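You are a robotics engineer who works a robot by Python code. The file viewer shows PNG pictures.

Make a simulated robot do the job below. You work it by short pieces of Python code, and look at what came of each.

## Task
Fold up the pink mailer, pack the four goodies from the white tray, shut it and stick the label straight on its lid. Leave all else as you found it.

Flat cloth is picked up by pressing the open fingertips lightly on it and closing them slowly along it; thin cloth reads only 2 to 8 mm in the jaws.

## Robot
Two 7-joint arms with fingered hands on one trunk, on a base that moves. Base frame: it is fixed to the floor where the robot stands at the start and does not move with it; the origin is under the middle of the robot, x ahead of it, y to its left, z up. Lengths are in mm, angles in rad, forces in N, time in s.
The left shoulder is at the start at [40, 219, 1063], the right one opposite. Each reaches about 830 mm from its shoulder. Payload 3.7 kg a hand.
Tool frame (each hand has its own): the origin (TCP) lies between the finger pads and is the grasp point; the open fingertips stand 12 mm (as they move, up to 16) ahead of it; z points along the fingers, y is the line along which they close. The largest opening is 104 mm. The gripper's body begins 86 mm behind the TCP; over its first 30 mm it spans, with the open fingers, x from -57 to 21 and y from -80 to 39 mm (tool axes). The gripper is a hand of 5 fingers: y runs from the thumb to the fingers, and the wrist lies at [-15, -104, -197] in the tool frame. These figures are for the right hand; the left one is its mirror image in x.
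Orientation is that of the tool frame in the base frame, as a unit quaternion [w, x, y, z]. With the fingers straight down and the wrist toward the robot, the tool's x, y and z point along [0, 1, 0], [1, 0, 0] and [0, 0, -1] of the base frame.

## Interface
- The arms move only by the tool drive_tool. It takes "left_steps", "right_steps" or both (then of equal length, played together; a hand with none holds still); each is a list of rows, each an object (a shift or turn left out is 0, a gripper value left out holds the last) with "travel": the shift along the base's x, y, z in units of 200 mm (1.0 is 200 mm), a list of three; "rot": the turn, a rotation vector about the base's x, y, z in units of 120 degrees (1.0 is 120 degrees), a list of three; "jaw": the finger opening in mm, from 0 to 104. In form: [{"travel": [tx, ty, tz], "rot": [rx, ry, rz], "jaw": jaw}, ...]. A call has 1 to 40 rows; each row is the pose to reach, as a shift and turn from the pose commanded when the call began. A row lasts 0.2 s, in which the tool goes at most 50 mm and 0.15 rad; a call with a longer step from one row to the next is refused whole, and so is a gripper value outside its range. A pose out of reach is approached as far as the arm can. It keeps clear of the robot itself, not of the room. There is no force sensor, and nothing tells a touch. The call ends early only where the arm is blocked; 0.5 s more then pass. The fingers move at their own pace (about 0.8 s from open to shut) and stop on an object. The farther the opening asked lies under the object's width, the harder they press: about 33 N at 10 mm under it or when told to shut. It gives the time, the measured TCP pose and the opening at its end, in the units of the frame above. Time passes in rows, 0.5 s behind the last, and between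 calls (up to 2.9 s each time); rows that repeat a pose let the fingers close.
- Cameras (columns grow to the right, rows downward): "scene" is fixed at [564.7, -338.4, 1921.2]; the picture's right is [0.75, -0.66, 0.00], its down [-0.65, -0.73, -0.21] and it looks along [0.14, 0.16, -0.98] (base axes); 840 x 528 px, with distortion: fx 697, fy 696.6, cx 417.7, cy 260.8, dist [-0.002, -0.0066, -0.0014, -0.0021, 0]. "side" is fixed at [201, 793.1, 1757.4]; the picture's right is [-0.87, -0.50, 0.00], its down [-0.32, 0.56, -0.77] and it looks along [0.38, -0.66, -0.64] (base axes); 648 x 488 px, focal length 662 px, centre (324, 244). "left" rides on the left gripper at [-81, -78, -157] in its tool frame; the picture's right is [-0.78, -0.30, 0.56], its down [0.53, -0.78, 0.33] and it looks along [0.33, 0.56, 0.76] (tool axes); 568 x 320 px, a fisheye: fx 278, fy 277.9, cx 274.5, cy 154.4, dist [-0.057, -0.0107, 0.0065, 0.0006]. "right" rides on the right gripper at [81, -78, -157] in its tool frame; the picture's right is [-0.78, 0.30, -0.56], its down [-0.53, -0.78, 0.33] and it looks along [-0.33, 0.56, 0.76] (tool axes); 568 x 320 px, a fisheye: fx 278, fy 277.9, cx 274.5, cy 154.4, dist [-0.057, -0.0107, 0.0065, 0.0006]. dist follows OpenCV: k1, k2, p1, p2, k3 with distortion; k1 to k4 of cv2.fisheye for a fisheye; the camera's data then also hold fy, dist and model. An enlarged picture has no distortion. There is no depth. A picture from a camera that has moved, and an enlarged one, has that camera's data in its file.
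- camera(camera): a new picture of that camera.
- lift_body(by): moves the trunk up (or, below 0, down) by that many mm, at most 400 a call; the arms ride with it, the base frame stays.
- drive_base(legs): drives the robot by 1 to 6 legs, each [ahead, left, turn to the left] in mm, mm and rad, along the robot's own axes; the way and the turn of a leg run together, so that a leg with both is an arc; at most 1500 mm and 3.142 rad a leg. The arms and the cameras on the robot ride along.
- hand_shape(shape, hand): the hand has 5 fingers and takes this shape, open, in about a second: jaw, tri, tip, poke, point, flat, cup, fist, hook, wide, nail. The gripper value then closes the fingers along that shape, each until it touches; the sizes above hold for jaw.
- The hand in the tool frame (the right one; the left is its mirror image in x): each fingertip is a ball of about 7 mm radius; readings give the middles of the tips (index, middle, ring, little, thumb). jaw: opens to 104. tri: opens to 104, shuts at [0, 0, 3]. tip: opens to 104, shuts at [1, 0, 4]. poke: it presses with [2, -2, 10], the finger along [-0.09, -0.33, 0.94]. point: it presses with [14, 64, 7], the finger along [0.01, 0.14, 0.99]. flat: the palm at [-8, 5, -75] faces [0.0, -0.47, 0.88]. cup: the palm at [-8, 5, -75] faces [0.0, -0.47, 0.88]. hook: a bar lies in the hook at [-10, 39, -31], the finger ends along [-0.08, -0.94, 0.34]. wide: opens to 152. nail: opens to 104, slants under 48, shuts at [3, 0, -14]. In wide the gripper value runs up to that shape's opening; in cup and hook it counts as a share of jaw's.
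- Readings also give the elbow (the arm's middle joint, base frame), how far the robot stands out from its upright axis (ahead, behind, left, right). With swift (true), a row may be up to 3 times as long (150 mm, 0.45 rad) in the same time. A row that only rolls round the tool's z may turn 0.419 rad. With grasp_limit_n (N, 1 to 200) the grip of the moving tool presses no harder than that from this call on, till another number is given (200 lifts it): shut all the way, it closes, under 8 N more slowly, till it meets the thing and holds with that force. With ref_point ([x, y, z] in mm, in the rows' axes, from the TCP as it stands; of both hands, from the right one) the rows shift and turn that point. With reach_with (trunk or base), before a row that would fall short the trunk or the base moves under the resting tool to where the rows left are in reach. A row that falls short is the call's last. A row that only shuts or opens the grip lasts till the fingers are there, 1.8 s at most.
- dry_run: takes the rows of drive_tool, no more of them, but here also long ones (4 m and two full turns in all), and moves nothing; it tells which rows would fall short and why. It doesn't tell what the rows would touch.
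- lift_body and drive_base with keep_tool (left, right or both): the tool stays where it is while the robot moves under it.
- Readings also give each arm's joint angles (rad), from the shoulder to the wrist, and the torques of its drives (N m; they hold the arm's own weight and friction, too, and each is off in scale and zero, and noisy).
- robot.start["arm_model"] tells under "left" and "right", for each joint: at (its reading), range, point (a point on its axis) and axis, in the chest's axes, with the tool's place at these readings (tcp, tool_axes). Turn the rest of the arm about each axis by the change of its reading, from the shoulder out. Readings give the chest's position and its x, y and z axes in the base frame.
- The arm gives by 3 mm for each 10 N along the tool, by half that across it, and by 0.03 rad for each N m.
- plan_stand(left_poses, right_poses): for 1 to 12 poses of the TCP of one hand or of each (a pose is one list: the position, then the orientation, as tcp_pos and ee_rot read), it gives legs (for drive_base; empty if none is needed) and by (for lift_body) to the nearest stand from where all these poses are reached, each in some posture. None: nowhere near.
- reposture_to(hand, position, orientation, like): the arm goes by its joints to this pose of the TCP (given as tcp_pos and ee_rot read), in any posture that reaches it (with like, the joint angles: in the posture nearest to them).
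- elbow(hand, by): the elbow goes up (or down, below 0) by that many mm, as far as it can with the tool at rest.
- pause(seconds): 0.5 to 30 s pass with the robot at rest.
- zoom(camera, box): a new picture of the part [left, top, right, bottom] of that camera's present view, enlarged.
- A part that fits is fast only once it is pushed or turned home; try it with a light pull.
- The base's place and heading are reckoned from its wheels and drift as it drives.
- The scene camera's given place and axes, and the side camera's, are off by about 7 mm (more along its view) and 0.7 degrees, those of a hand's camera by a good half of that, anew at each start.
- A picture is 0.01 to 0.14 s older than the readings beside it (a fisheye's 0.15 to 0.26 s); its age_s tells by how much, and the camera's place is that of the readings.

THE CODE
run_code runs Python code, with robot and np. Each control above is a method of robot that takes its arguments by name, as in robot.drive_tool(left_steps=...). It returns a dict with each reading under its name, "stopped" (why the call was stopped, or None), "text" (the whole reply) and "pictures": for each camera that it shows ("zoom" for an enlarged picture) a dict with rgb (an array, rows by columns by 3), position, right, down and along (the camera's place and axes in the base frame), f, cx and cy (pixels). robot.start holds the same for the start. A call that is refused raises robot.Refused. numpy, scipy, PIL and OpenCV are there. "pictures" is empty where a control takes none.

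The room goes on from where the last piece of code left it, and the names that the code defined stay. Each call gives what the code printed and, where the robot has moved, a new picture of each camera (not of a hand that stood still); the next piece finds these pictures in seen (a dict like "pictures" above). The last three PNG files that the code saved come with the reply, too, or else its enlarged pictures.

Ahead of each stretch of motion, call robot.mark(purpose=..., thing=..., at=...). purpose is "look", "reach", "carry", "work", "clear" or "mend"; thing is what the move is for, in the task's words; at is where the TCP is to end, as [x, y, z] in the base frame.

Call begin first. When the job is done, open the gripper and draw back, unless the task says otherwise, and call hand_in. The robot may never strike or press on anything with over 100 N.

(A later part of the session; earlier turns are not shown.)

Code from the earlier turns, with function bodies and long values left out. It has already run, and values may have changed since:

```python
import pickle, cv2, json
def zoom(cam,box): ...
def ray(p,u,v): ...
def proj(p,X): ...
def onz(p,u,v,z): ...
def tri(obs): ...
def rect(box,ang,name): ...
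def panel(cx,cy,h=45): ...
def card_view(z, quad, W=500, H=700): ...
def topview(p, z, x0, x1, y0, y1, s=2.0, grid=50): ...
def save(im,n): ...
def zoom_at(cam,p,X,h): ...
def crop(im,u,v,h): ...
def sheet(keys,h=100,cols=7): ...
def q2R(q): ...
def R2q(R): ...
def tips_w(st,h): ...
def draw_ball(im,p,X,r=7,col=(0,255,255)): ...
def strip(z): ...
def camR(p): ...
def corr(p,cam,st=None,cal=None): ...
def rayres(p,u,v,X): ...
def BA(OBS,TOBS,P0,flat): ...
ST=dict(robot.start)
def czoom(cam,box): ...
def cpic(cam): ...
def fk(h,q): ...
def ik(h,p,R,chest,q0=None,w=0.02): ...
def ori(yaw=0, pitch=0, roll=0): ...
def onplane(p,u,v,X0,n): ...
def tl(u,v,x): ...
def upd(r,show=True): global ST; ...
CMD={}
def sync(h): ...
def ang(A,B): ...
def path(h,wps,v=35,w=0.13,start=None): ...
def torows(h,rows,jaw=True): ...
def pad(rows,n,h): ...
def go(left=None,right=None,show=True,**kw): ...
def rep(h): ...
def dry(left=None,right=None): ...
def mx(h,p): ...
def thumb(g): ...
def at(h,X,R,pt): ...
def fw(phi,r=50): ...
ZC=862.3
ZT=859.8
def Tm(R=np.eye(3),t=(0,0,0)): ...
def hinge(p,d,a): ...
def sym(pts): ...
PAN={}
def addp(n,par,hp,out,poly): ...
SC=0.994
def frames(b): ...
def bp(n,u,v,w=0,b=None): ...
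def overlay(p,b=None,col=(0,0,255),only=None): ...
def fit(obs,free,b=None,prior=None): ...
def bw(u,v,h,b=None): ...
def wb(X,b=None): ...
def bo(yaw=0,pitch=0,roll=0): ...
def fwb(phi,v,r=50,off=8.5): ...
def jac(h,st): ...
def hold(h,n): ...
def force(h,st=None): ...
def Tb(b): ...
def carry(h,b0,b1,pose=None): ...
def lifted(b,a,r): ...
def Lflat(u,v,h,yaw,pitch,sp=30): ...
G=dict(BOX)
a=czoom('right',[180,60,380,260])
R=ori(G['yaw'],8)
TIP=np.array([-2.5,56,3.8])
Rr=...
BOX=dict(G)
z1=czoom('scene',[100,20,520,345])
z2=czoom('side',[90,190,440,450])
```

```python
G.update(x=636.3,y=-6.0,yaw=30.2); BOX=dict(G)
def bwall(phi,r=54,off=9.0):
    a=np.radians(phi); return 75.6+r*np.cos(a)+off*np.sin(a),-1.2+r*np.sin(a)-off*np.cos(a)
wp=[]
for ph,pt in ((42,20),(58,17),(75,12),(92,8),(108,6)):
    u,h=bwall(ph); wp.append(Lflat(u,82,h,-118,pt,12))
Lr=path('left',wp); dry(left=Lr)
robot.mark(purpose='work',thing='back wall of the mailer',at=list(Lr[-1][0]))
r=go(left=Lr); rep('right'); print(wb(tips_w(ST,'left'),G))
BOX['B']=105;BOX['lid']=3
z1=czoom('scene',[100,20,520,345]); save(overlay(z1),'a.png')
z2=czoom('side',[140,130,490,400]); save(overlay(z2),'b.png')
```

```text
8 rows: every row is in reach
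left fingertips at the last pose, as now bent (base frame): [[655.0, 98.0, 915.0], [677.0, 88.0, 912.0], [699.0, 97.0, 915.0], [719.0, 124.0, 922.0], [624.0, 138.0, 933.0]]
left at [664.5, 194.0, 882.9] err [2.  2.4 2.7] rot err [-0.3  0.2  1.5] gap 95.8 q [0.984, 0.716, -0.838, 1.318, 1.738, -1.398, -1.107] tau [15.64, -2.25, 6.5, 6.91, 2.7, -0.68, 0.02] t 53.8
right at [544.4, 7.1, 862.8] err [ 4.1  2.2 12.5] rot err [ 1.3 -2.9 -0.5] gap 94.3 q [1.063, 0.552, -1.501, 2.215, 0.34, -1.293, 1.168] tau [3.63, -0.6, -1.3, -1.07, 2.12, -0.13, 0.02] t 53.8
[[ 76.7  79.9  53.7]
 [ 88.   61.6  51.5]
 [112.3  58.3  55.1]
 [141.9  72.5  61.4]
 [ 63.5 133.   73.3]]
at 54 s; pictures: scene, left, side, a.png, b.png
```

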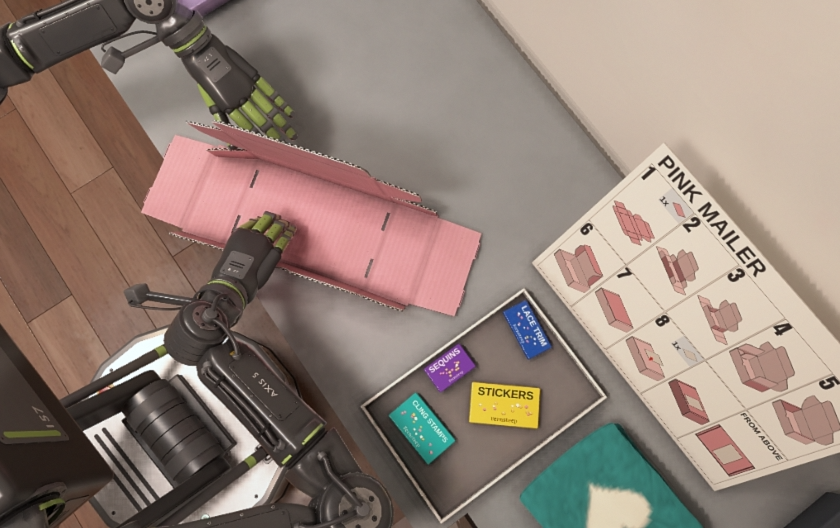

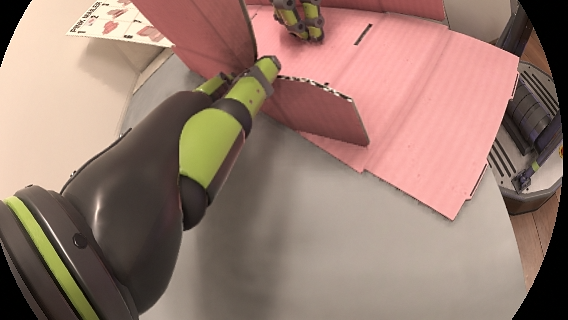

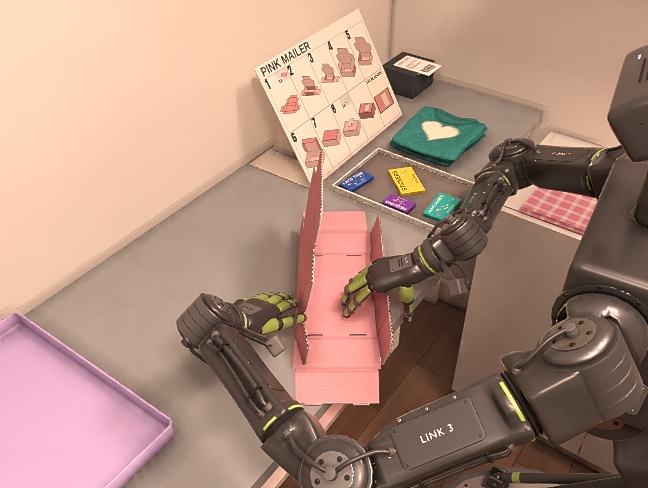

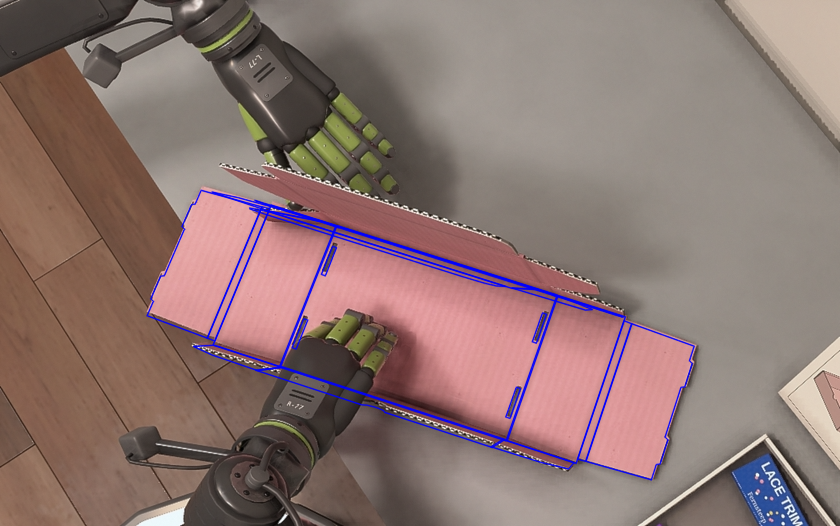

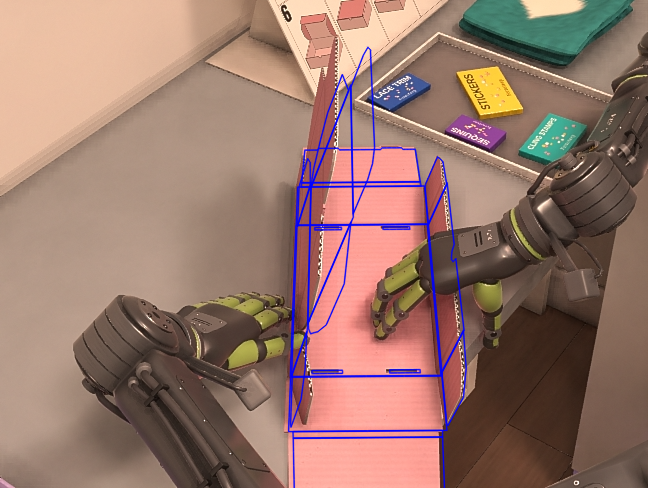

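```python
wp=[]
for ph,pt in ((122,5),(135,3),(147,2)):
    u,h=bwall(ph,55); wp.append(Lflat(u,80,h,-120,pt,10))
Lr=path('left',wp)
robot.mark(purpose='work',thing='back wall of the mailer',at=list(Lr[-1][0]))
r=go(left=Lr); rep('right'); print(wb(tips_w(ST,'left'),G)); force('left')
BOX['B']=135;BOX['lid']=0
z1=czoom('scene',[100,80,500,385]); save(overlay(z1),'a.png')
z2=czoom('side',[200,160,480,400]); save(overlay(z2),'b.png')
```

```text
left at [639.5, 175.2, 875.7] err [1.4 0.2 5.6] rot err [-1.1  0.   1.2] gap 0.0 q [0.974, 0.738, -0.894, 1.452, 1.702, -1.37, -1.028] tau [12.47, -0.91, 4.4, 4.54, 1.1, -0.85, -0.12] t 55.1
right at [543.5, 7.1, 862.3] err [ 3.2  2.2 12. ] rot err [ 1.3 -2.9 -0.2] gap 94.1 q [1.065, 0.552, -1.501, 2.213, 0.346, -1.29, 1.164] tau [4.83, -0.31, -1.03, -0.93, 2.02, -0.41, -0.01] t 55.1
[[ 33.7  77.5  46.1]
 [ 52.3  58.2  38.5]
 [ 76.3  53.7  42.6]
 [107.9  68.9  48.9]
 [ 30.9 127.   63.4]]
left wrist residual [0.65, -1.09, -0.39] min-norm F [-5.7  0.2  0.3]
at 55 s; pictures: scene, left, side, a.png, b.png
```

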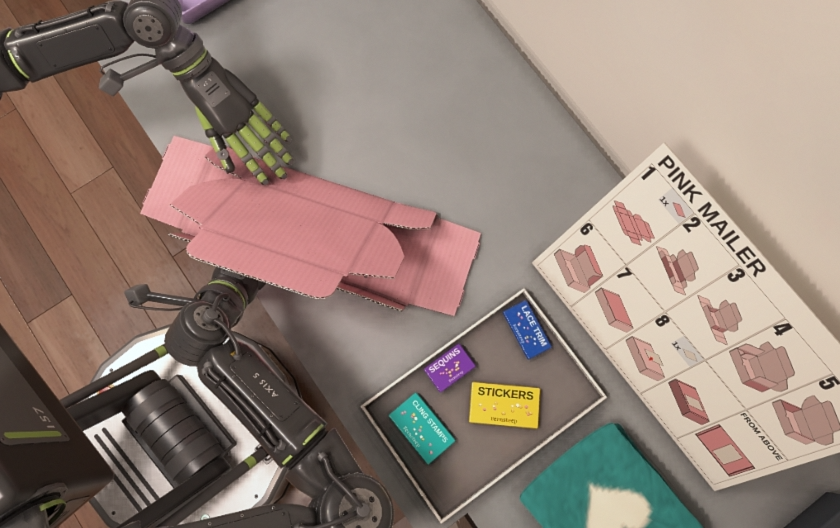

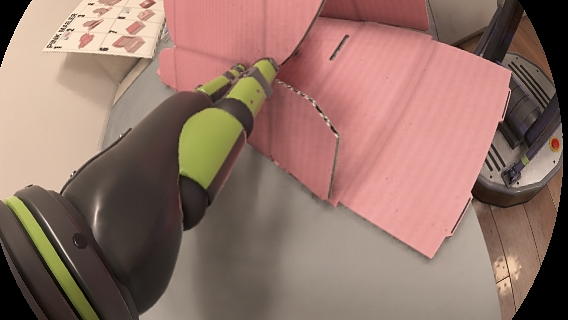

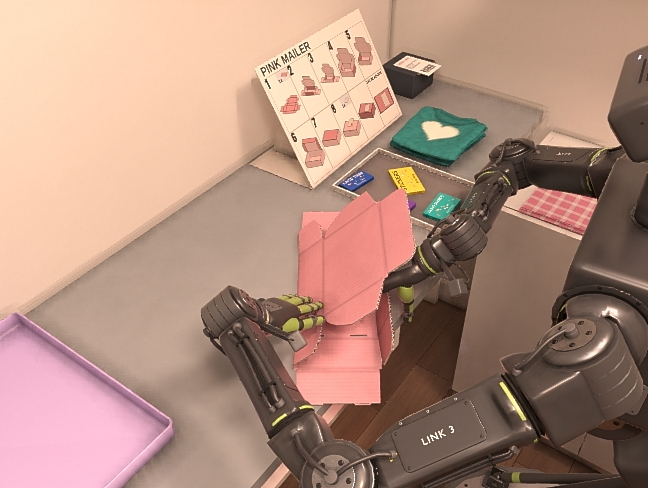

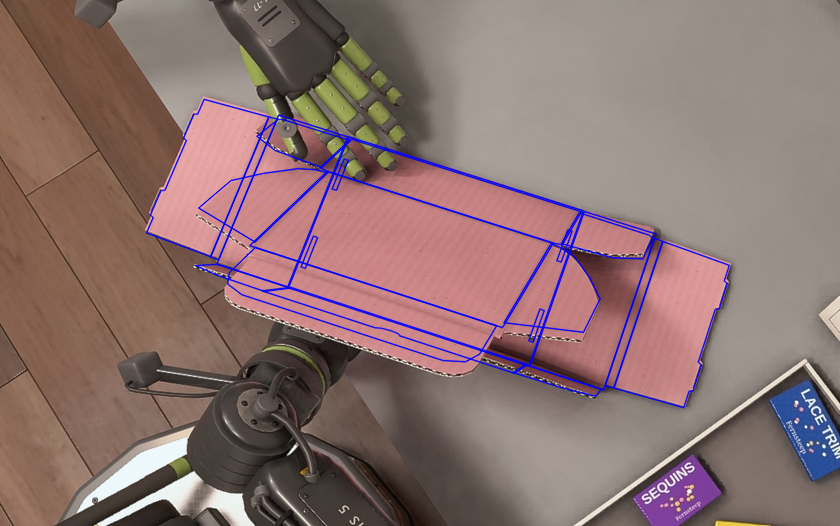

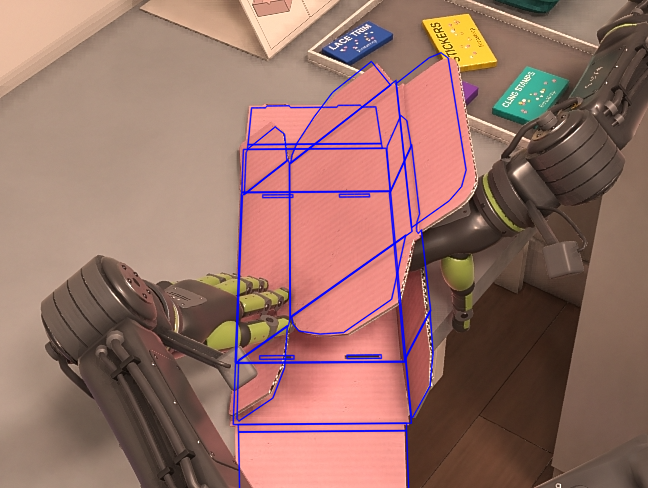

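```python
u,h=bwall(153,55)
Lr=path('left',[Lflat(u,80,h,-120,2,4)]); Lr+=[Lr[-1]]*5
robot.mark(purpose='work',thing='back wall of the mailer',at=list(Lr[-1][0]))
r=go(left=Lr); print(wb(tips_w(ST,'left'),G))
z1=czoom('scene',[100,80,500,385]); save(overlay(z1),'a.png')
wp=[]
for ph,pt,v in ((125,3,80),(100,5,84),(75,8,95)):
    u,h=bwall(ph,54); wp.append(Lflat(u,v,h,-120,pt,16))
wp+=[Lflat(128,130,34,-118,8,20),Lflat(126,172,34,-114,6,20)]
Lr=path('left',wp)
robot.mark(purpose='reach',thing='left back ear of the mailer',at=list(Lr[-1][0]))
r=go(left=Lr); print(wb(tips_w(ST,'left'),G))
BOX['B']=70;BOX['lid']=3
z1=czoom('scene',[100,20,520,345]); save(overlay(z1),'b.png')
z2=czoom('side',[140,130,490,400]); save(overlay(z2),'c.png')
```

```text
left at [635.7, 173.1, 872.5] err [ 0.8 -0.1  6.9] rot err [-2.4 -0.1  0.7] gap 0.0 q [0.956, 0.742, -0.885, 1.457, 1.716, -1.36, -1.044] tau [11.13, -0.46, 3.16, 3.92, 0.18, -0.77, -0.01] t 57.0
[[ 31.   77.9  45.8]
 [ 47.4  59.1  37.6]
 [ 71.4  54.5  41.6]
 [101.6  66.2  48.4]
 [ 28.4 128.5  61.4]]
left at [659.4, 300.2, 863.0] err [-1.9  1.   1.7] rot err [-0.3 -0.2  0. ] gap 95.9 q [0.949, 0.853, -0.801, 1.159, 1.833, -1.457, -1.34] tau [16.33, 3.06, 6.85, 3.4, 0.93, 0.0, 0.25] t 60.1
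[[125.  173.2  34.8]
 [141.2 154.5  31.7]
 [165.6 152.2  35.4]
 [195.6 168.3  41.8]
 [115.5 223.5  54.1]]
at 60 s; pictures: scene, left, side, a.png, b.png, c.png
```

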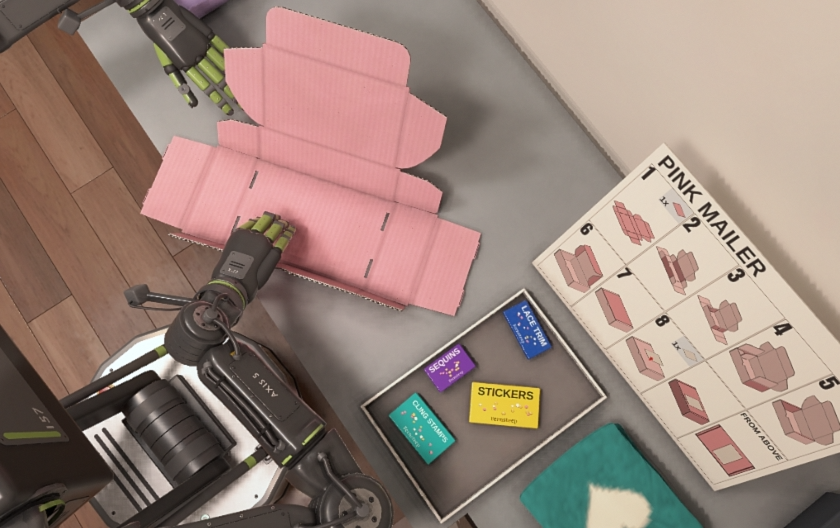

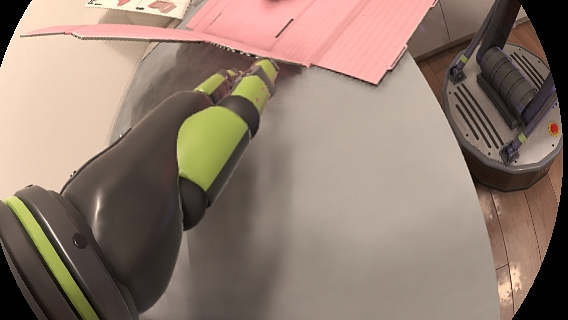

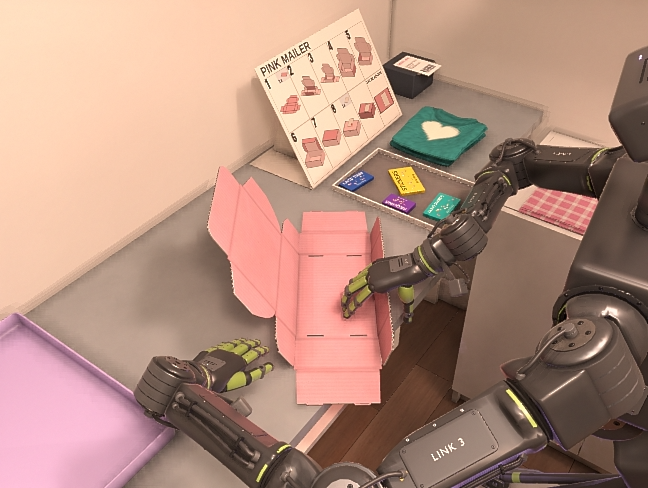

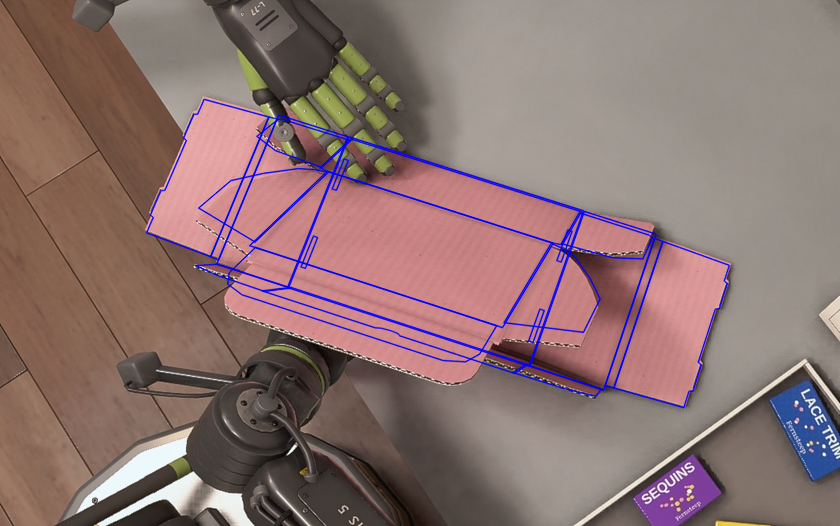

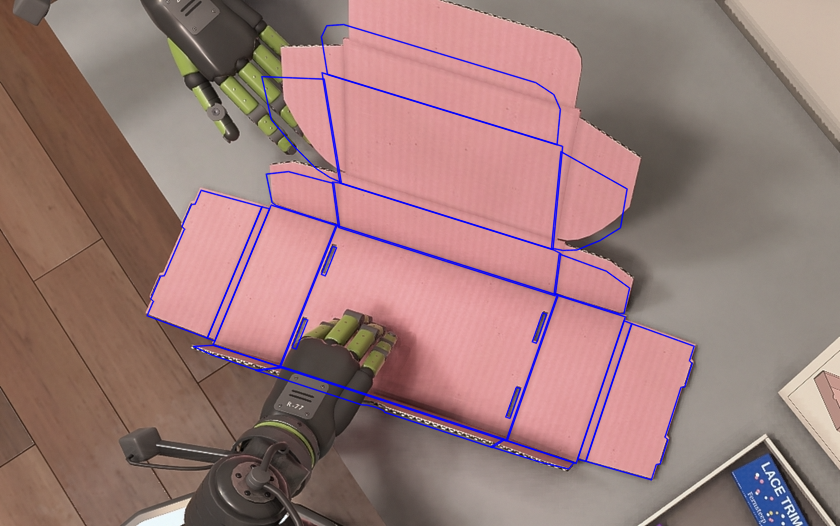

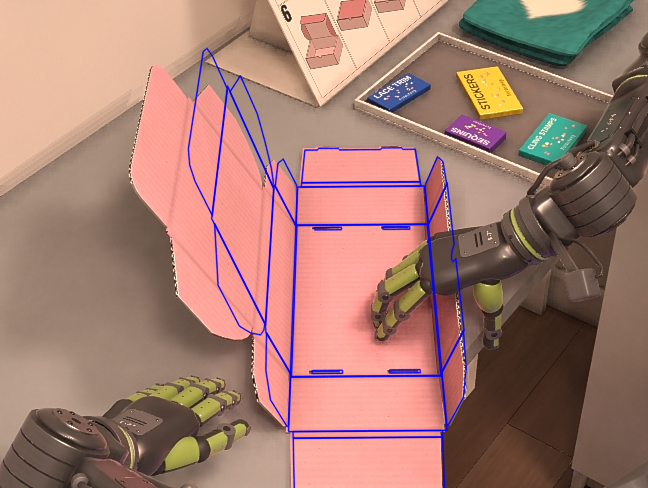

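```python
BOX=fit([(z1,641,157,'dR',(260,-163.6)),(z1,281,46,'dL',(260,163.6)),(z1,579,110,'lid',(287.7,-105)),(z1,270,165,'eBL',(123.5,183)),(z1,632,278,'eBR',(123.5,-183)),(z1,303,163,'eBL',(137.5,158.3)),
(z2,176,293,'dL',(260,163.6)),(z2,209,85,'dR',(260,-163.6)),(z2,258,400,'eBL',(123.5,183)),(z2,169,237,'lid',(287.7,105))],['B','lid','eBL','dL','dR'])
save(overlay(z2),'c.png')
def seg(a,b,r0,r1,n=None):
    a=np.array(a,float);b=np.array(b,float); n=n or max(2,int(np.linalg.norm(b-a)/4)+1)
    return np.c_[np.linspace(a,b,n),np.linspace(r0,r1,n)]
MCP=dict(i=(10,29,-77),m=(-10,33,-80),r=(-30,29,-79),l=(-48,19,-82))
JO=dict(i=[(8,44,-38),(7,52,-15),(6.5,58,3.2)],m=[(-11,62,-44),(-11,64,-15),(-11,58.5,4)],r=[(-29,56,-44),(-28,61,-18),(-28,59,0)],l=[(-46,40,-55),(-44,50,-36),(-43,57,-19)],t=[(0,-45,-50),(0,-54,-19),(0,-59,2)])
JC=dict(i=[(8,29,-31),(7,20,-8),(6,7,4)],m=[(-11,44,-28),(-11,28,-5),(-11,7,4)],r=[(-28,40,-30),(-27,26,-8),(-27,8,0)],l=[(-45,30,-45),(-43,22,-25),(-42,10,-12)],t=[(0,-31,-48),(0,-20,-17),(0,-8,3)])
FT=dict(i=(12.7,95.5,-25.2),m=(-10.2,106.1,-19.4),r=(-33.4,98.7,-23.9),l=(-53.8,73.4,-32.7))
def hand_spheres(shape,g=104):
    S={}
    if shape=='flat':
        for k in 'imrl': S[k]=seg(MCP[k],FT[k],10,7.5)
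        S['t']=seg((32,2,-72),(40.7,56.4,-46.8),11,8); S['thenar']=seg((12,-30,-95),(32,2,-72),17,14)
    else:
        s=g/104
        for k in 'imrl':
            J=np.array(JC[k])*(1-s)+np.array(JO[k])*s; S[k]=np.vstack([seg(MCP[k],J[0],10,9.5),seg(J[0],J[1],9.5,8.5),seg(J[1],J[2],8.5,7.3)])
        J=np.array(JC['t'])*(1-s)+np.array(JO['t'])*s; S['t']=np.vstack([seg(J[0],J[1],11,9.5),seg(J[1],J[2],9.5,7.8)]); S['thenar']=seg((0,-28,-92),J[0]+[0,2,-12],16,16)
    S['palm']=np.vstack([seg(MCP[k],(-15+0.35*(MCP[k][0]+15),-42,-118),13,19,12) for k in 'imrl'])
    S['wrist']=np.array([[-15,-60,-138,38],[-15,-80,-165,36],[-15,-104,-197,56]],float); S['cam']=np.array([[90,-86,-168,24.]])
    return S
def hand_world(h,p,R,shape,g=104):
    return {k:np.c_[p+(v[:,:3]*([1,1,1] if h=='right' else [-1,1,1]))@R.T,v[:,3]] for k,v in hand_spheres(shape,g).items()}
def polydist(P,poly):
    # P: n x 3 in the panel frame (mid-plane z=0)
    a=poly[:,:2]; b=np.roll(a,-1,0); q=P[:,None,:2]; e=b-a
    t=np.clip(((q-a)*e).sum(-1)/(e*e).sum(-1),0,1); d=np.linalg.norm(q-(a+t[...,None]*e),axis=-1).min(1)
    c=((a[:,1]>q[...,1])!=(b[:,1]>q[...,1]))&(q[...,0]<a[:,0]+(q[...,1]-a[:,1])*e[:,0]/np.where(abs(e[:,1])<1e-9,1e-9,e[:,1]))
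    ins=c.sum(1)%2==1
    return np.hypot(np.where(ins,0,d),P[:,2])
def on_table(X): return X[:,0]>521+0.082*(X[:,1]-135)-1
def clear(h,p,R,shape,g=104,b=None,other=None,lim=10,ret=False):
    b=b or BOX; T=frames(b); Hs=hand_world(h,p,R,shape,g); out=[]
    for k,S in Hs.items():
        for n,(par,hp,d,poly) in PAN.items():
            P=(S[:,:3]-T[n][:3,3])@T[n][:3,:3]+[0,0,1.2]; out.append(((polydist(P,poly*SC)-S[:,3]-1.2).min(),k,n))
        ex=np.maximum(521+0.082*(S[:,1]-135)-S[:,0],0); ez=np.maximum(S[:,2]-ZT,0); out.append(((np.hypot(ex,ez)-S[:,3]).min(),k,'desk'))
        if other is not None:
            for k2,S2 in other.items(): out.append(((np.linalg.norm(S[:,None,:3]-S2[None,:,:3],axis=-1)-S[:,None,3]-S2[None,:,3]).min(),k,'other '+k2))
    out.sort()
    if ret: return out
    return ' '.join('%s/%s:%.0f'%(k,n,d) for d,k,n in out if d<lim)
def cur_hand(h): return hand_world(h,np.array(ST[h+'_tcp_pos']),q2R(ST[h+'_ee_rot']),'flat' if ST[h+'_shape']=='flat' else 'jaw',CMD[h][2])
print(clear('left',*CMD['left'][:2],'flat',lim=25)); print(clear('right',np.array(ST['right_tcp_pos']),q2R(ST['right_ee_rot']),'jaw',100,lim=15))
```

```text
{'B': np.float64(54.5), 'lid': np.float64(7.3), 'eBL': np.float64(0.7), 'dL': np.float64(0.1), 'dR': np.float64(2.5)} res [2.6 2.5 0.9 1.6 0.7 7.1 5.2 2.8 2.9 3.3]
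i/eBL:13 m/desk:24
m/base:0 i/base:1 m/desk:3 i/desk:4 r/base:5 t/desk:6 r/desk:7 thenar/F:14 palm/F:14
at 60 s; pictures: c.png
```

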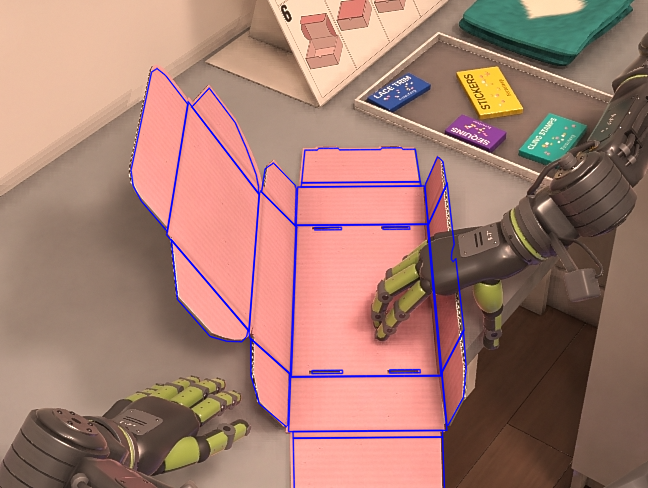

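```python
BOX.update(B=56,lid=5,eBL=1,dL=0,dR=0)
MID=np.array([-10.2,106.1,-19.4])
def Lf(u,v,h,yaw,pitch,sp=30,pt=MID,hand='left',roll=0):
    R=bo(yaw,pitch,roll); return (at(hand,bw(u,v,h),R,pt),R,None,sp)
def side_pt(beta,a2,s,off,on='i'):
    b=np.radians(beta); a=np.radians(a2)/2
    P=np.array([115.3,-1.2])
    if on=='o': d=b
    else: P=P+68.6*np.array([np.cos(b),np.sin(b)])+8*np.array([np.cos(b+a),np.sin(b+a)]); d=b+2*a
    return P+s*np.array([np.cos(d),np.sin(d)])+off*np.array([np.sin(d),-np.cos(d)])
RR=bo(-22,14,26); pR=at('right',bw(-20,141,8),RR,thumb(50))
b=dict(BOX)
for a2 in (0,60,100,120,135,145):
    b.update(sL=a2/2,iL=a2/2); v,h=side_pt(0,a2,52,9)
    pl,Rl,_,_=Lf(-33,v,h,-90,max(4,19-a2/8))
    print(a2,'R:',clear('right',pR,RR,'jaw',50,b,lim=12),'| L:',clear('left',pl,Rl,'flat',b=b,other=hand_world('right',pR,RR,'jaw',50),lim=12))
Rr=path('right',[(CMD['right'][0]+[0,0,30],None,100,15),(bw(-40,75,75),bo(-5,10,8),70,30),(pR+[0,0,55],bo(-18,14,20),50,30),(pR+[0,0,14],RR,50,20),(pR+[0,0,1],RR,50,8),(pR-[0,0,13],RR,50,7)])
Lr=path('left',[Lf(125,240,55,-108,8,35),Lf(40,295,55,-97,12,40),Lf(-30,295,15,-90,17,35),Lf(-33,275,-20,-90,19,20),Lf(-33,243,-19,-90,19,16)])
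for p,R,j in Rr: print('R',wb(p),clear('right',p,R,'jaw',j,lim=6))
for p,R,j in Lr: print('L',wb(p+R@mx('left',MID)),clear('left',p,R,'flat',lim=8))
r=dry(left=Lr,right=Rr)
```

```text
0 R: t/oL:-0 t/desk:2 r/base:4 r/desk:7 m/base:8 m/desk:10 l/base:11 | L: m/iL:-6 r/iL:-3 i/iL:-2
60 R: t/oL:-0 t/desk:2 r/base:4 r/desk:7 m/base:8 m/desk:10 l/base:11 | L: m/iL:0 r/iL:6 i/iL:9
100 R: t/oL:-0 t/desk:2 r/base:4 r/desk:7 m/base:8 m/desk:10 l/base:11 | L: m/iL:0 r/iL:9
120 R: t/oL:-0 t/desk:2 r/base:4 r/desk:7 m/base:8 m/desk:10 l/base:11 | L: m/iL:0 r/iL:9
135 R: t/iL:-1 t/oL:-0 thenar/iL:1 t/desk:2 r/base:4 r/desk:7 m/base:8 m/desk:10 l/base:11 | L: m/iL:0 r/iL:9 m/other t:9 i/iL:12
145 R: t/iL:-10 t/oL:-0 thenar/iL:2 t/desk:2 r/base:4 r/desk:7 m/base:8 m/desk:10 l/base:11 i/iL:11 | L: m/other t:0 m/iL:0 r/iL:8 i/iL:11 m/other thenar:11
R [-77.4  57.7   0.5] m/base:-3 i/base:-2 m/desk:-0 i/desk:0 r/base:1 r/desk:4
R [-77.4  57.7  16.7] 
R [-68.6  60.7  42.9] 
R [-49.   69.3  70.1] t/F:-8
R [-30.6  83.7  74.9] 
R [ -7.4 109.   73.9] 
R [  6.5 125.4  72. ] 
R [  6.7 125.6  58. ] 
R [  6.7 125.6  34.2] 
R [  6.7 125.6  24.1] 
R [  6.7 125.6  17.2] t/oL:0 t/desk:3 r/base:5
R [  6.7 125.6  10.2] t/oL:-7 t/desk:-4 r/base:-2 r/desk:0 m/base:1 m/desk:4 l/base:5
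R [  6.7 125.6   3.7] r/base:-8 t/oL:-8 t/desk:-8 r/desk:-6 m/base:-5 m/desk:-3 l/base:-2 l/desk:1 i/oL:3 i/base:3 wrist/F:4 m/oL:4 i/desk:5
L [144.8 189.9  42.3] 
L [138.6 222.3  51.6] 
L [121.4 242.7  55.4] 
L [ 94.  261.   56.6] 
L [ 62.7 280.9  56.3] 
L [ 36.8 296.6  54.7] 
L [  6.1 302.6  44.2] 
L [-22.1 299.7  26.2] 
L [-31.5 292.2   9.3] 
L [-32.8 284.  -10.9] 
L [-33.1 274.3 -20. ] 
L [-33.4 260.2 -19.9] 
L [-33. 243. -19.] m/iL:2 r/iL:5 i/iL:5
13 rows: every row is in reach
left fingertips at the last pose, as now bent (base frame): [[460.0, 185.0, 845.0], [486.0, 187.0, 845.0], [500.0, 206.0, 846.0], [506.0, 240.0, 847.0], [412.0, 210.0, 854.0]]
right fingertips at the last pose, as now bent (base frame): [[634.0, 115.0, 878.0], [637.0, 100.0, 870.0], [639.0, 83.0, 866.0], [636.0, 61.0, 876.0], [523.0, 105.0, 851.0]]
at 60 s; pictures: scene, side
```

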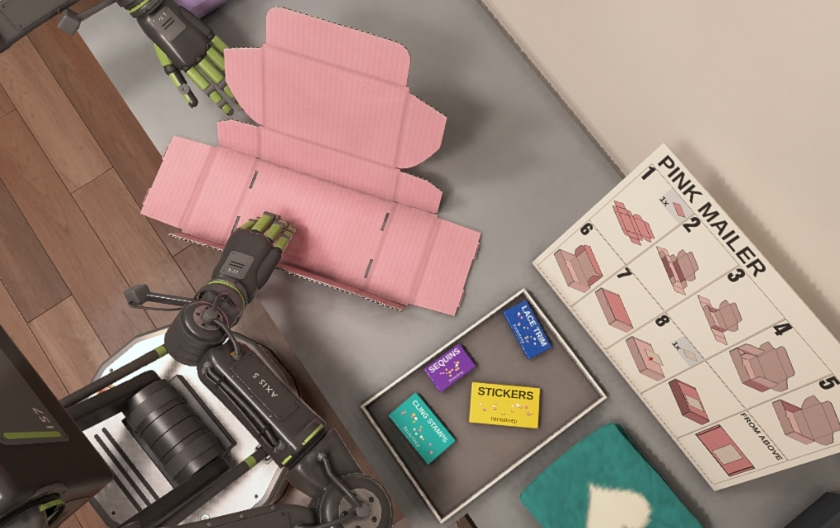

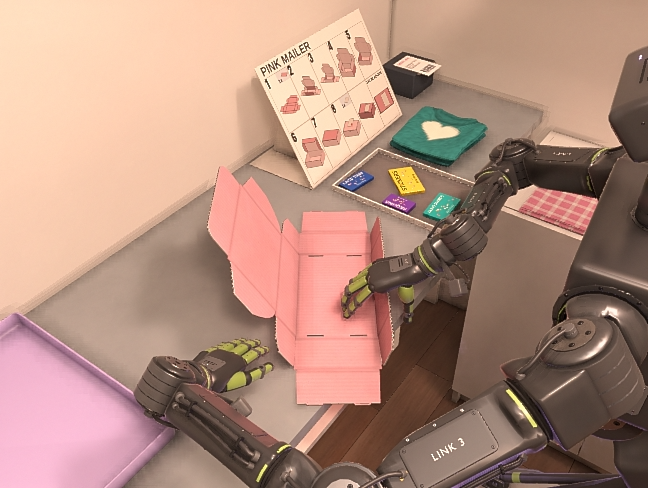

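```python
RR=bo(-22,17,26); pR=at('right',bw(-20,140,8),RR,thumb(50))
Rr=path('right',[(CMD['right'][0]+[0,0,30],None,100,18),(bw(-74,66,88),bo(-3,9,5),84,35),(bw(-30,100,100),bo(-12,12,14),58,35),(pR+[0,0,60],bo(-19,15,22),50,30),(pR+[0,0,14],RR,50,25),(pR+[0,0,1],RR,50,9),(pR-[0,0,13],RR,50,7)])
for p,R,j in Rr[:-3]: print(clear('right',p,R,'jaw',j,lim=6),end='|')
Lr=path('left',[Lf(125,240,55,-108,8,35),Lf(40,295,55,-97,12,40),Lf(-30,295,15,-90,17,35),Lf(-33,275,-21,-90,19,20),Lf(-33,243,-21,-90,19,16)])
robot.mark(purpose='reach',thing='left side wall of the mailer',at=list(Lr[-1][0]))
r=go(left=Lr,right=Rr); print(wb(tips_w(ST,'right'))); print(wb(tips_w(ST,'left')))
z1=czoom('scene',[80,60,440,345]); save(overlay(z1),'a.png')
zl=cpic('left'); save(cv2.resize(overlay(zl),None,fx=2,fy=2),'c.png')
```

```text
m/base:-1 i/base:-0 m/desk:2 i/desk:2 r/base:3 r/desk:6||||||||||left at [427.5, 264.1, 789.7] err [-1.9  0.6  1.3] rot err [ 0.2 -0.1  0.3] gap 95.9 q [1.491, 1.618, -2.34, 2.108, 2.882, -0.297, -2.049] tau [4.48, -0.62, 5.63, 3.55, 0.42, -0.7, 0.26] t 63.3
right at [575.7, 102.6, 881.7] err [-3.3 -1.7 14.3] rot err [0.5 0.2 0.7] gap 49.1 q [0.934, 0.297, -1.424, 2.009, 0.075, -1.316, 1.721] tau [4.56, 0.26, -1.67, -2.75, 1.35, -0.57, -0.57] t 63.3
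[[ 33.8 115.3  26.4]
 [ 27.6 101.1  19.4]
 [ 21.   86.4  16.1]
 [ 13.2  69.5  19.5]
 [-19.8 139.3  11.5]]
[[-56.6 255.3 -19.1]
 [-34.1 244.4 -19.8]
 [-11.  253.  -17.9]
 [  9.8 280.7 -17.4]
 [-86.  300.4  -9.5]]
at 63 s; pictures: scene, right, left, side, a.png, c.png
```

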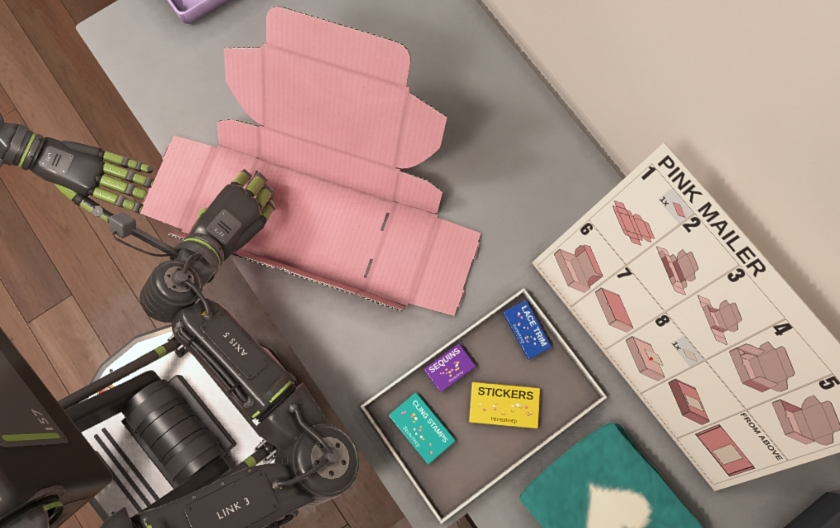

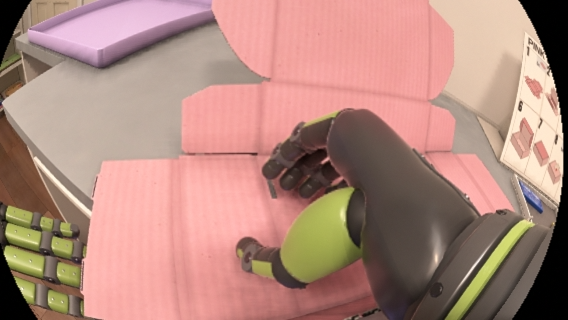

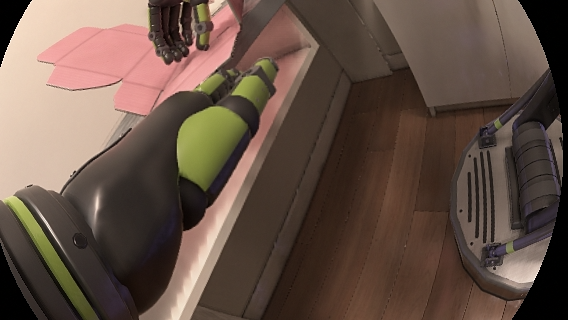

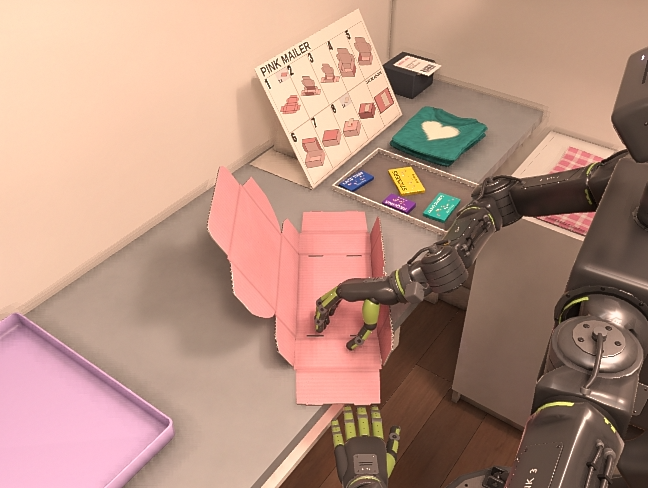

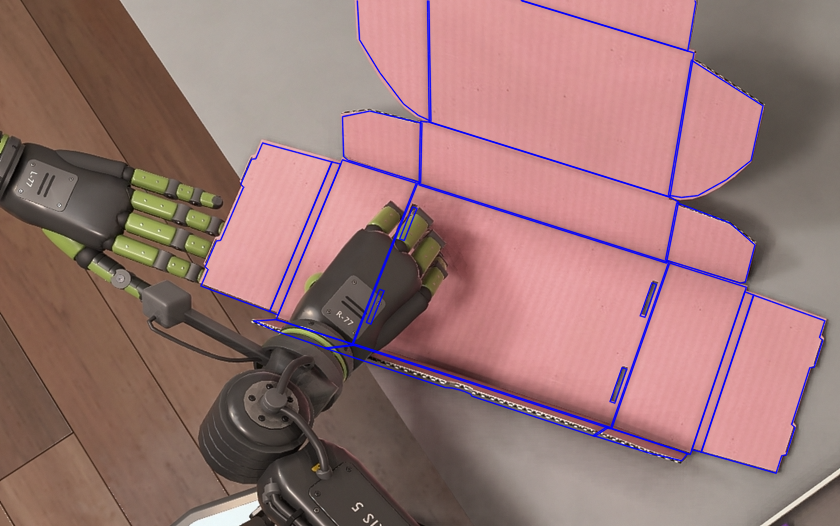

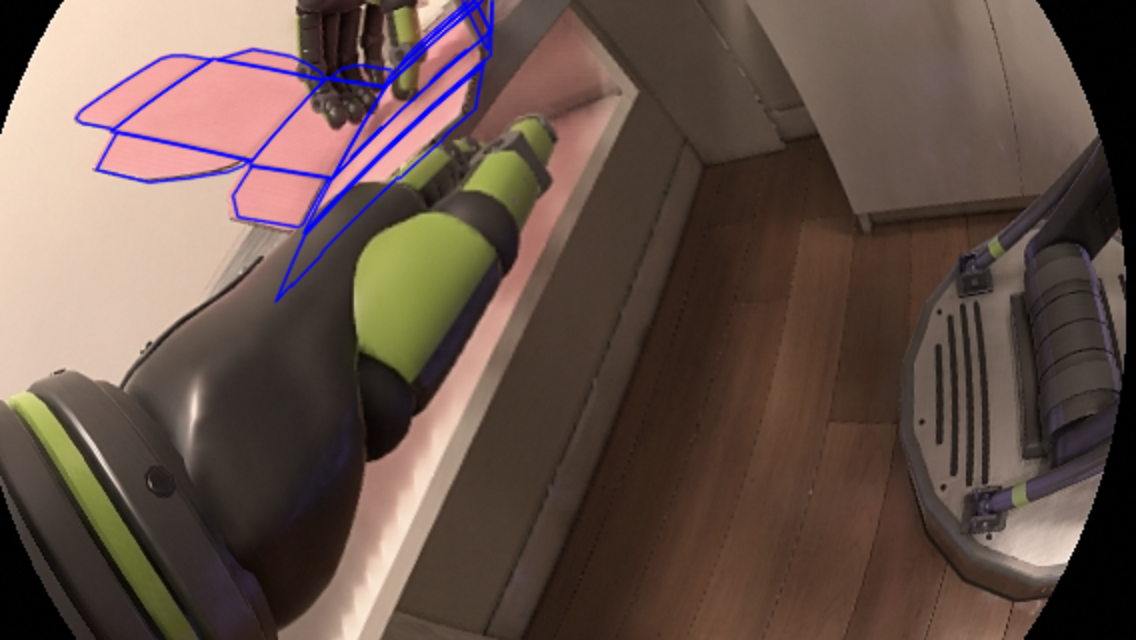

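```python
wp=[Lf(-33,237,-18,-90,19,10)]
for a2 in (18,40,62,84,104):
    v,h=side_pt(0,a2,50,8.5); wp.append(Lf(-31,v,h,-90,max(2,19-a2/6.5),12))
Lr=path('left',wp); r=dry(left=Lr)
robot.mark(purpose='work',thing='left inner side wall of the mailer',at=list(Lr[-1][0]))
r=go(left=Lr); rep('right'); print(wb(tips_w(ST,'left')))
BOX.update(sL=50,iL=50)
z1=czoom('scene',[80,60,440,345]); save(overlay(z1),'a.png')
zr=cpic('right'); save(cv2.resize(overlay(zr),None,fx=2,fy=2),'c.png')
```

```text
11 rows: every row is in reach
left fingertips at the last pose, as now bent (base frame): [[492.0, 135.0, 923.0], [517.0, 138.0, 920.0], [531.0, 156.0, 923.0], [538.0, 189.0, 931.0], [446.0, 156.0, 944.0]]
left at [453.8, 223.4, 892.3] err [-1.1 -0.4 -0.7] rot err [ 0.  -0.   0.1] gap 95.9 q [1.377, 1.545, -1.669, 2.384, 1.532, -0.695, -0.276] tau [7.82, -0.93, 6.91, 2.12, 0.34, 1.11, 0.3] t 66.0
right at [578.6, 103.7, 884.8] err [-0.4 -0.6 17.4] rot err [0.9 0.3 0.6] gap 51.3 q [0.937, 0.293, -1.419, 2.005, 0.079, -1.318, 1.723] tau [1.65, 0.31, -3.91, -2.49, 2.08, -1.03, -0.83] t 66.0
[[-54.4 195.4  58.6]
 [-31.3 184.4  55.8]
 [ -8.8 192.8  59. ]
 [ 12.  219.3  67. ]
 [-83.6 236.3  80.4]]
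at 66 s; pictures: scene, left, side, a.png, c.png
```

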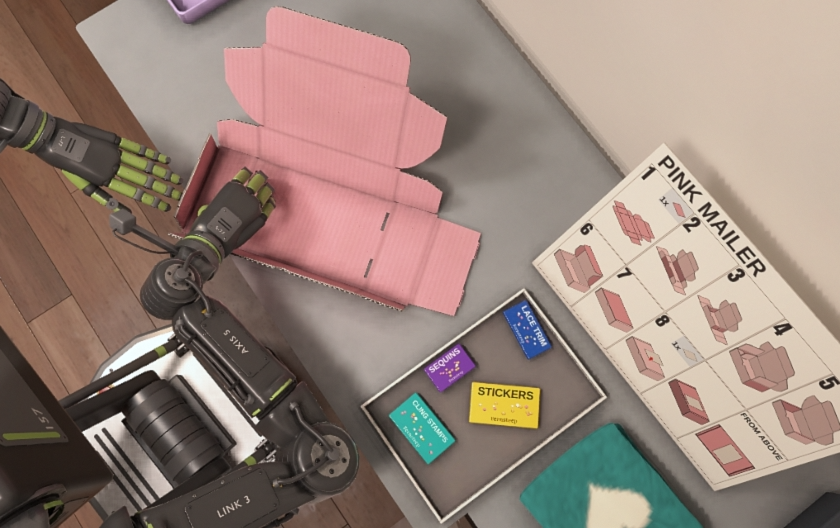

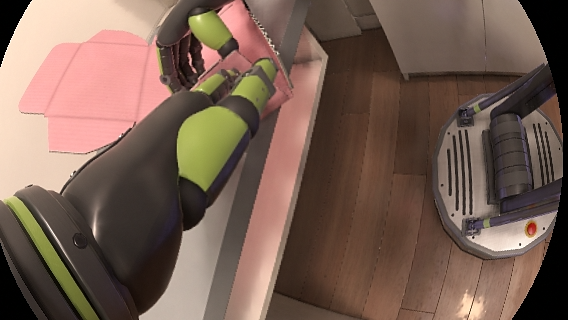

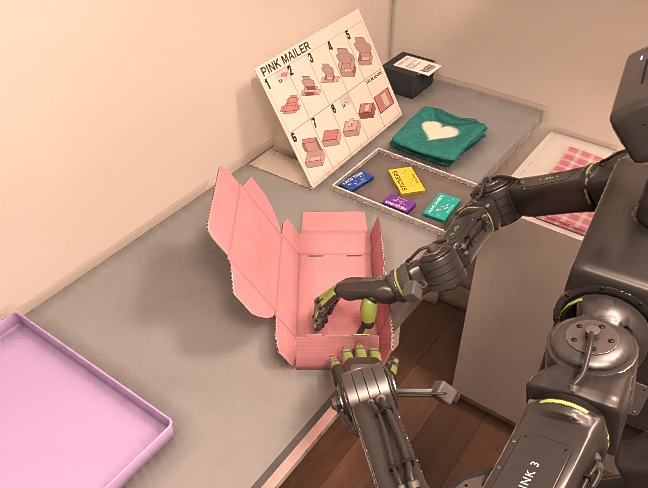

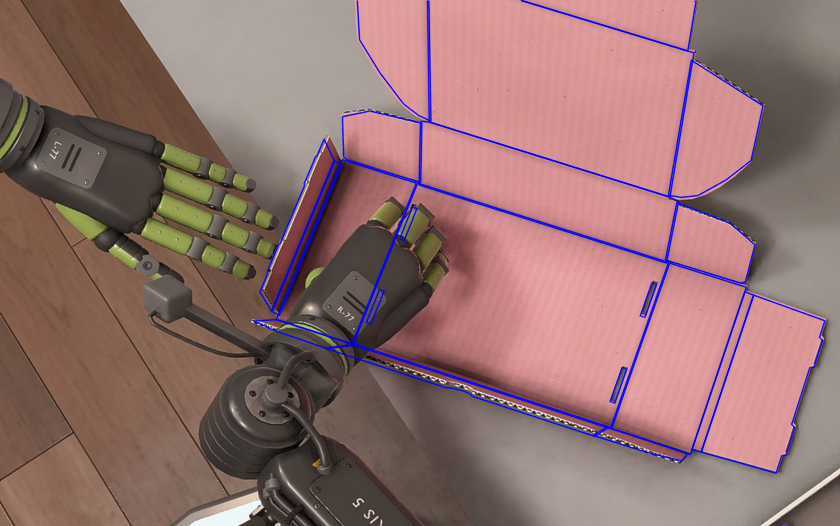

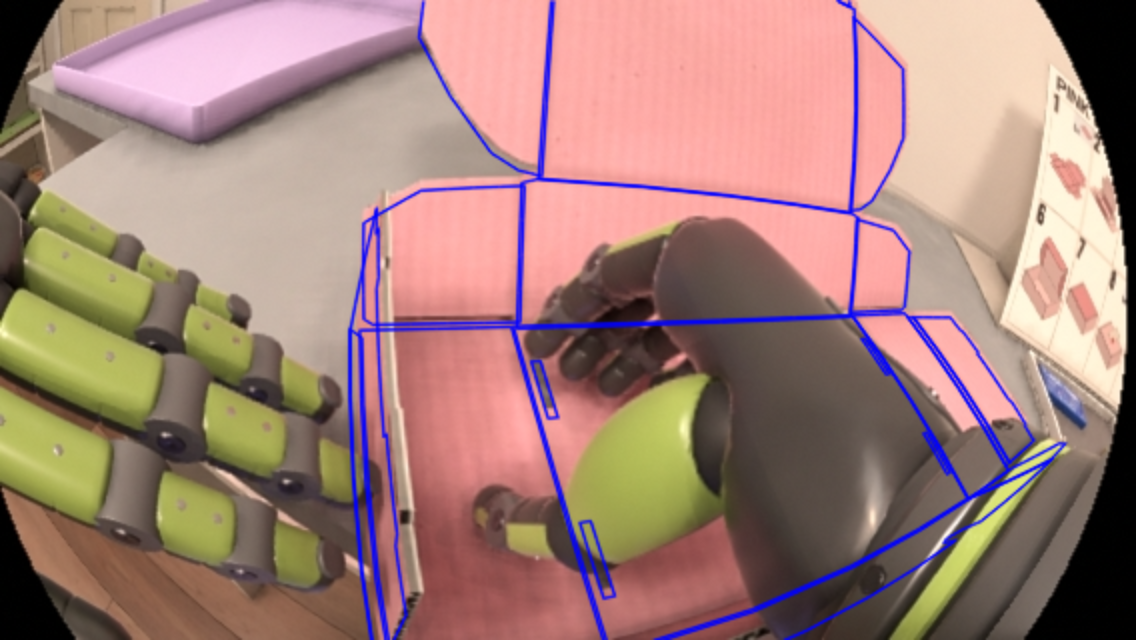

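```python
def zat(cam,X,h=44):
    p=cpic(cam); u,v=proj(p,X)[0]; Hh,Ww=p['rgb'].shape[:2]; hw=h*(Ww/Hh if cam in('scene','side') else 1)
    l=int(np.clip(u-hw,0,Ww-2*hw-1)); t=int(np.clip(v-h,0,Hh-2*h-1)); return czoom(cam,[l,t,l+2*hw,t+2*h])
a=zat('left',bw(-72,180,15),35); save(np.hstack([a['rgb'],overlay(a)]),'a.png')
b_=zat('side',bw(50,185,20),41); save(np.hstack([b_['rgb'],overlay(b_)]),'b.png')
c_=zat('right',bw(0,175,30),90); save(np.hstack([c_['rgb'],overlay(c_)]),'c.png')
```

```text
at 66 s; pictures: a.png, b.png, c.png
```

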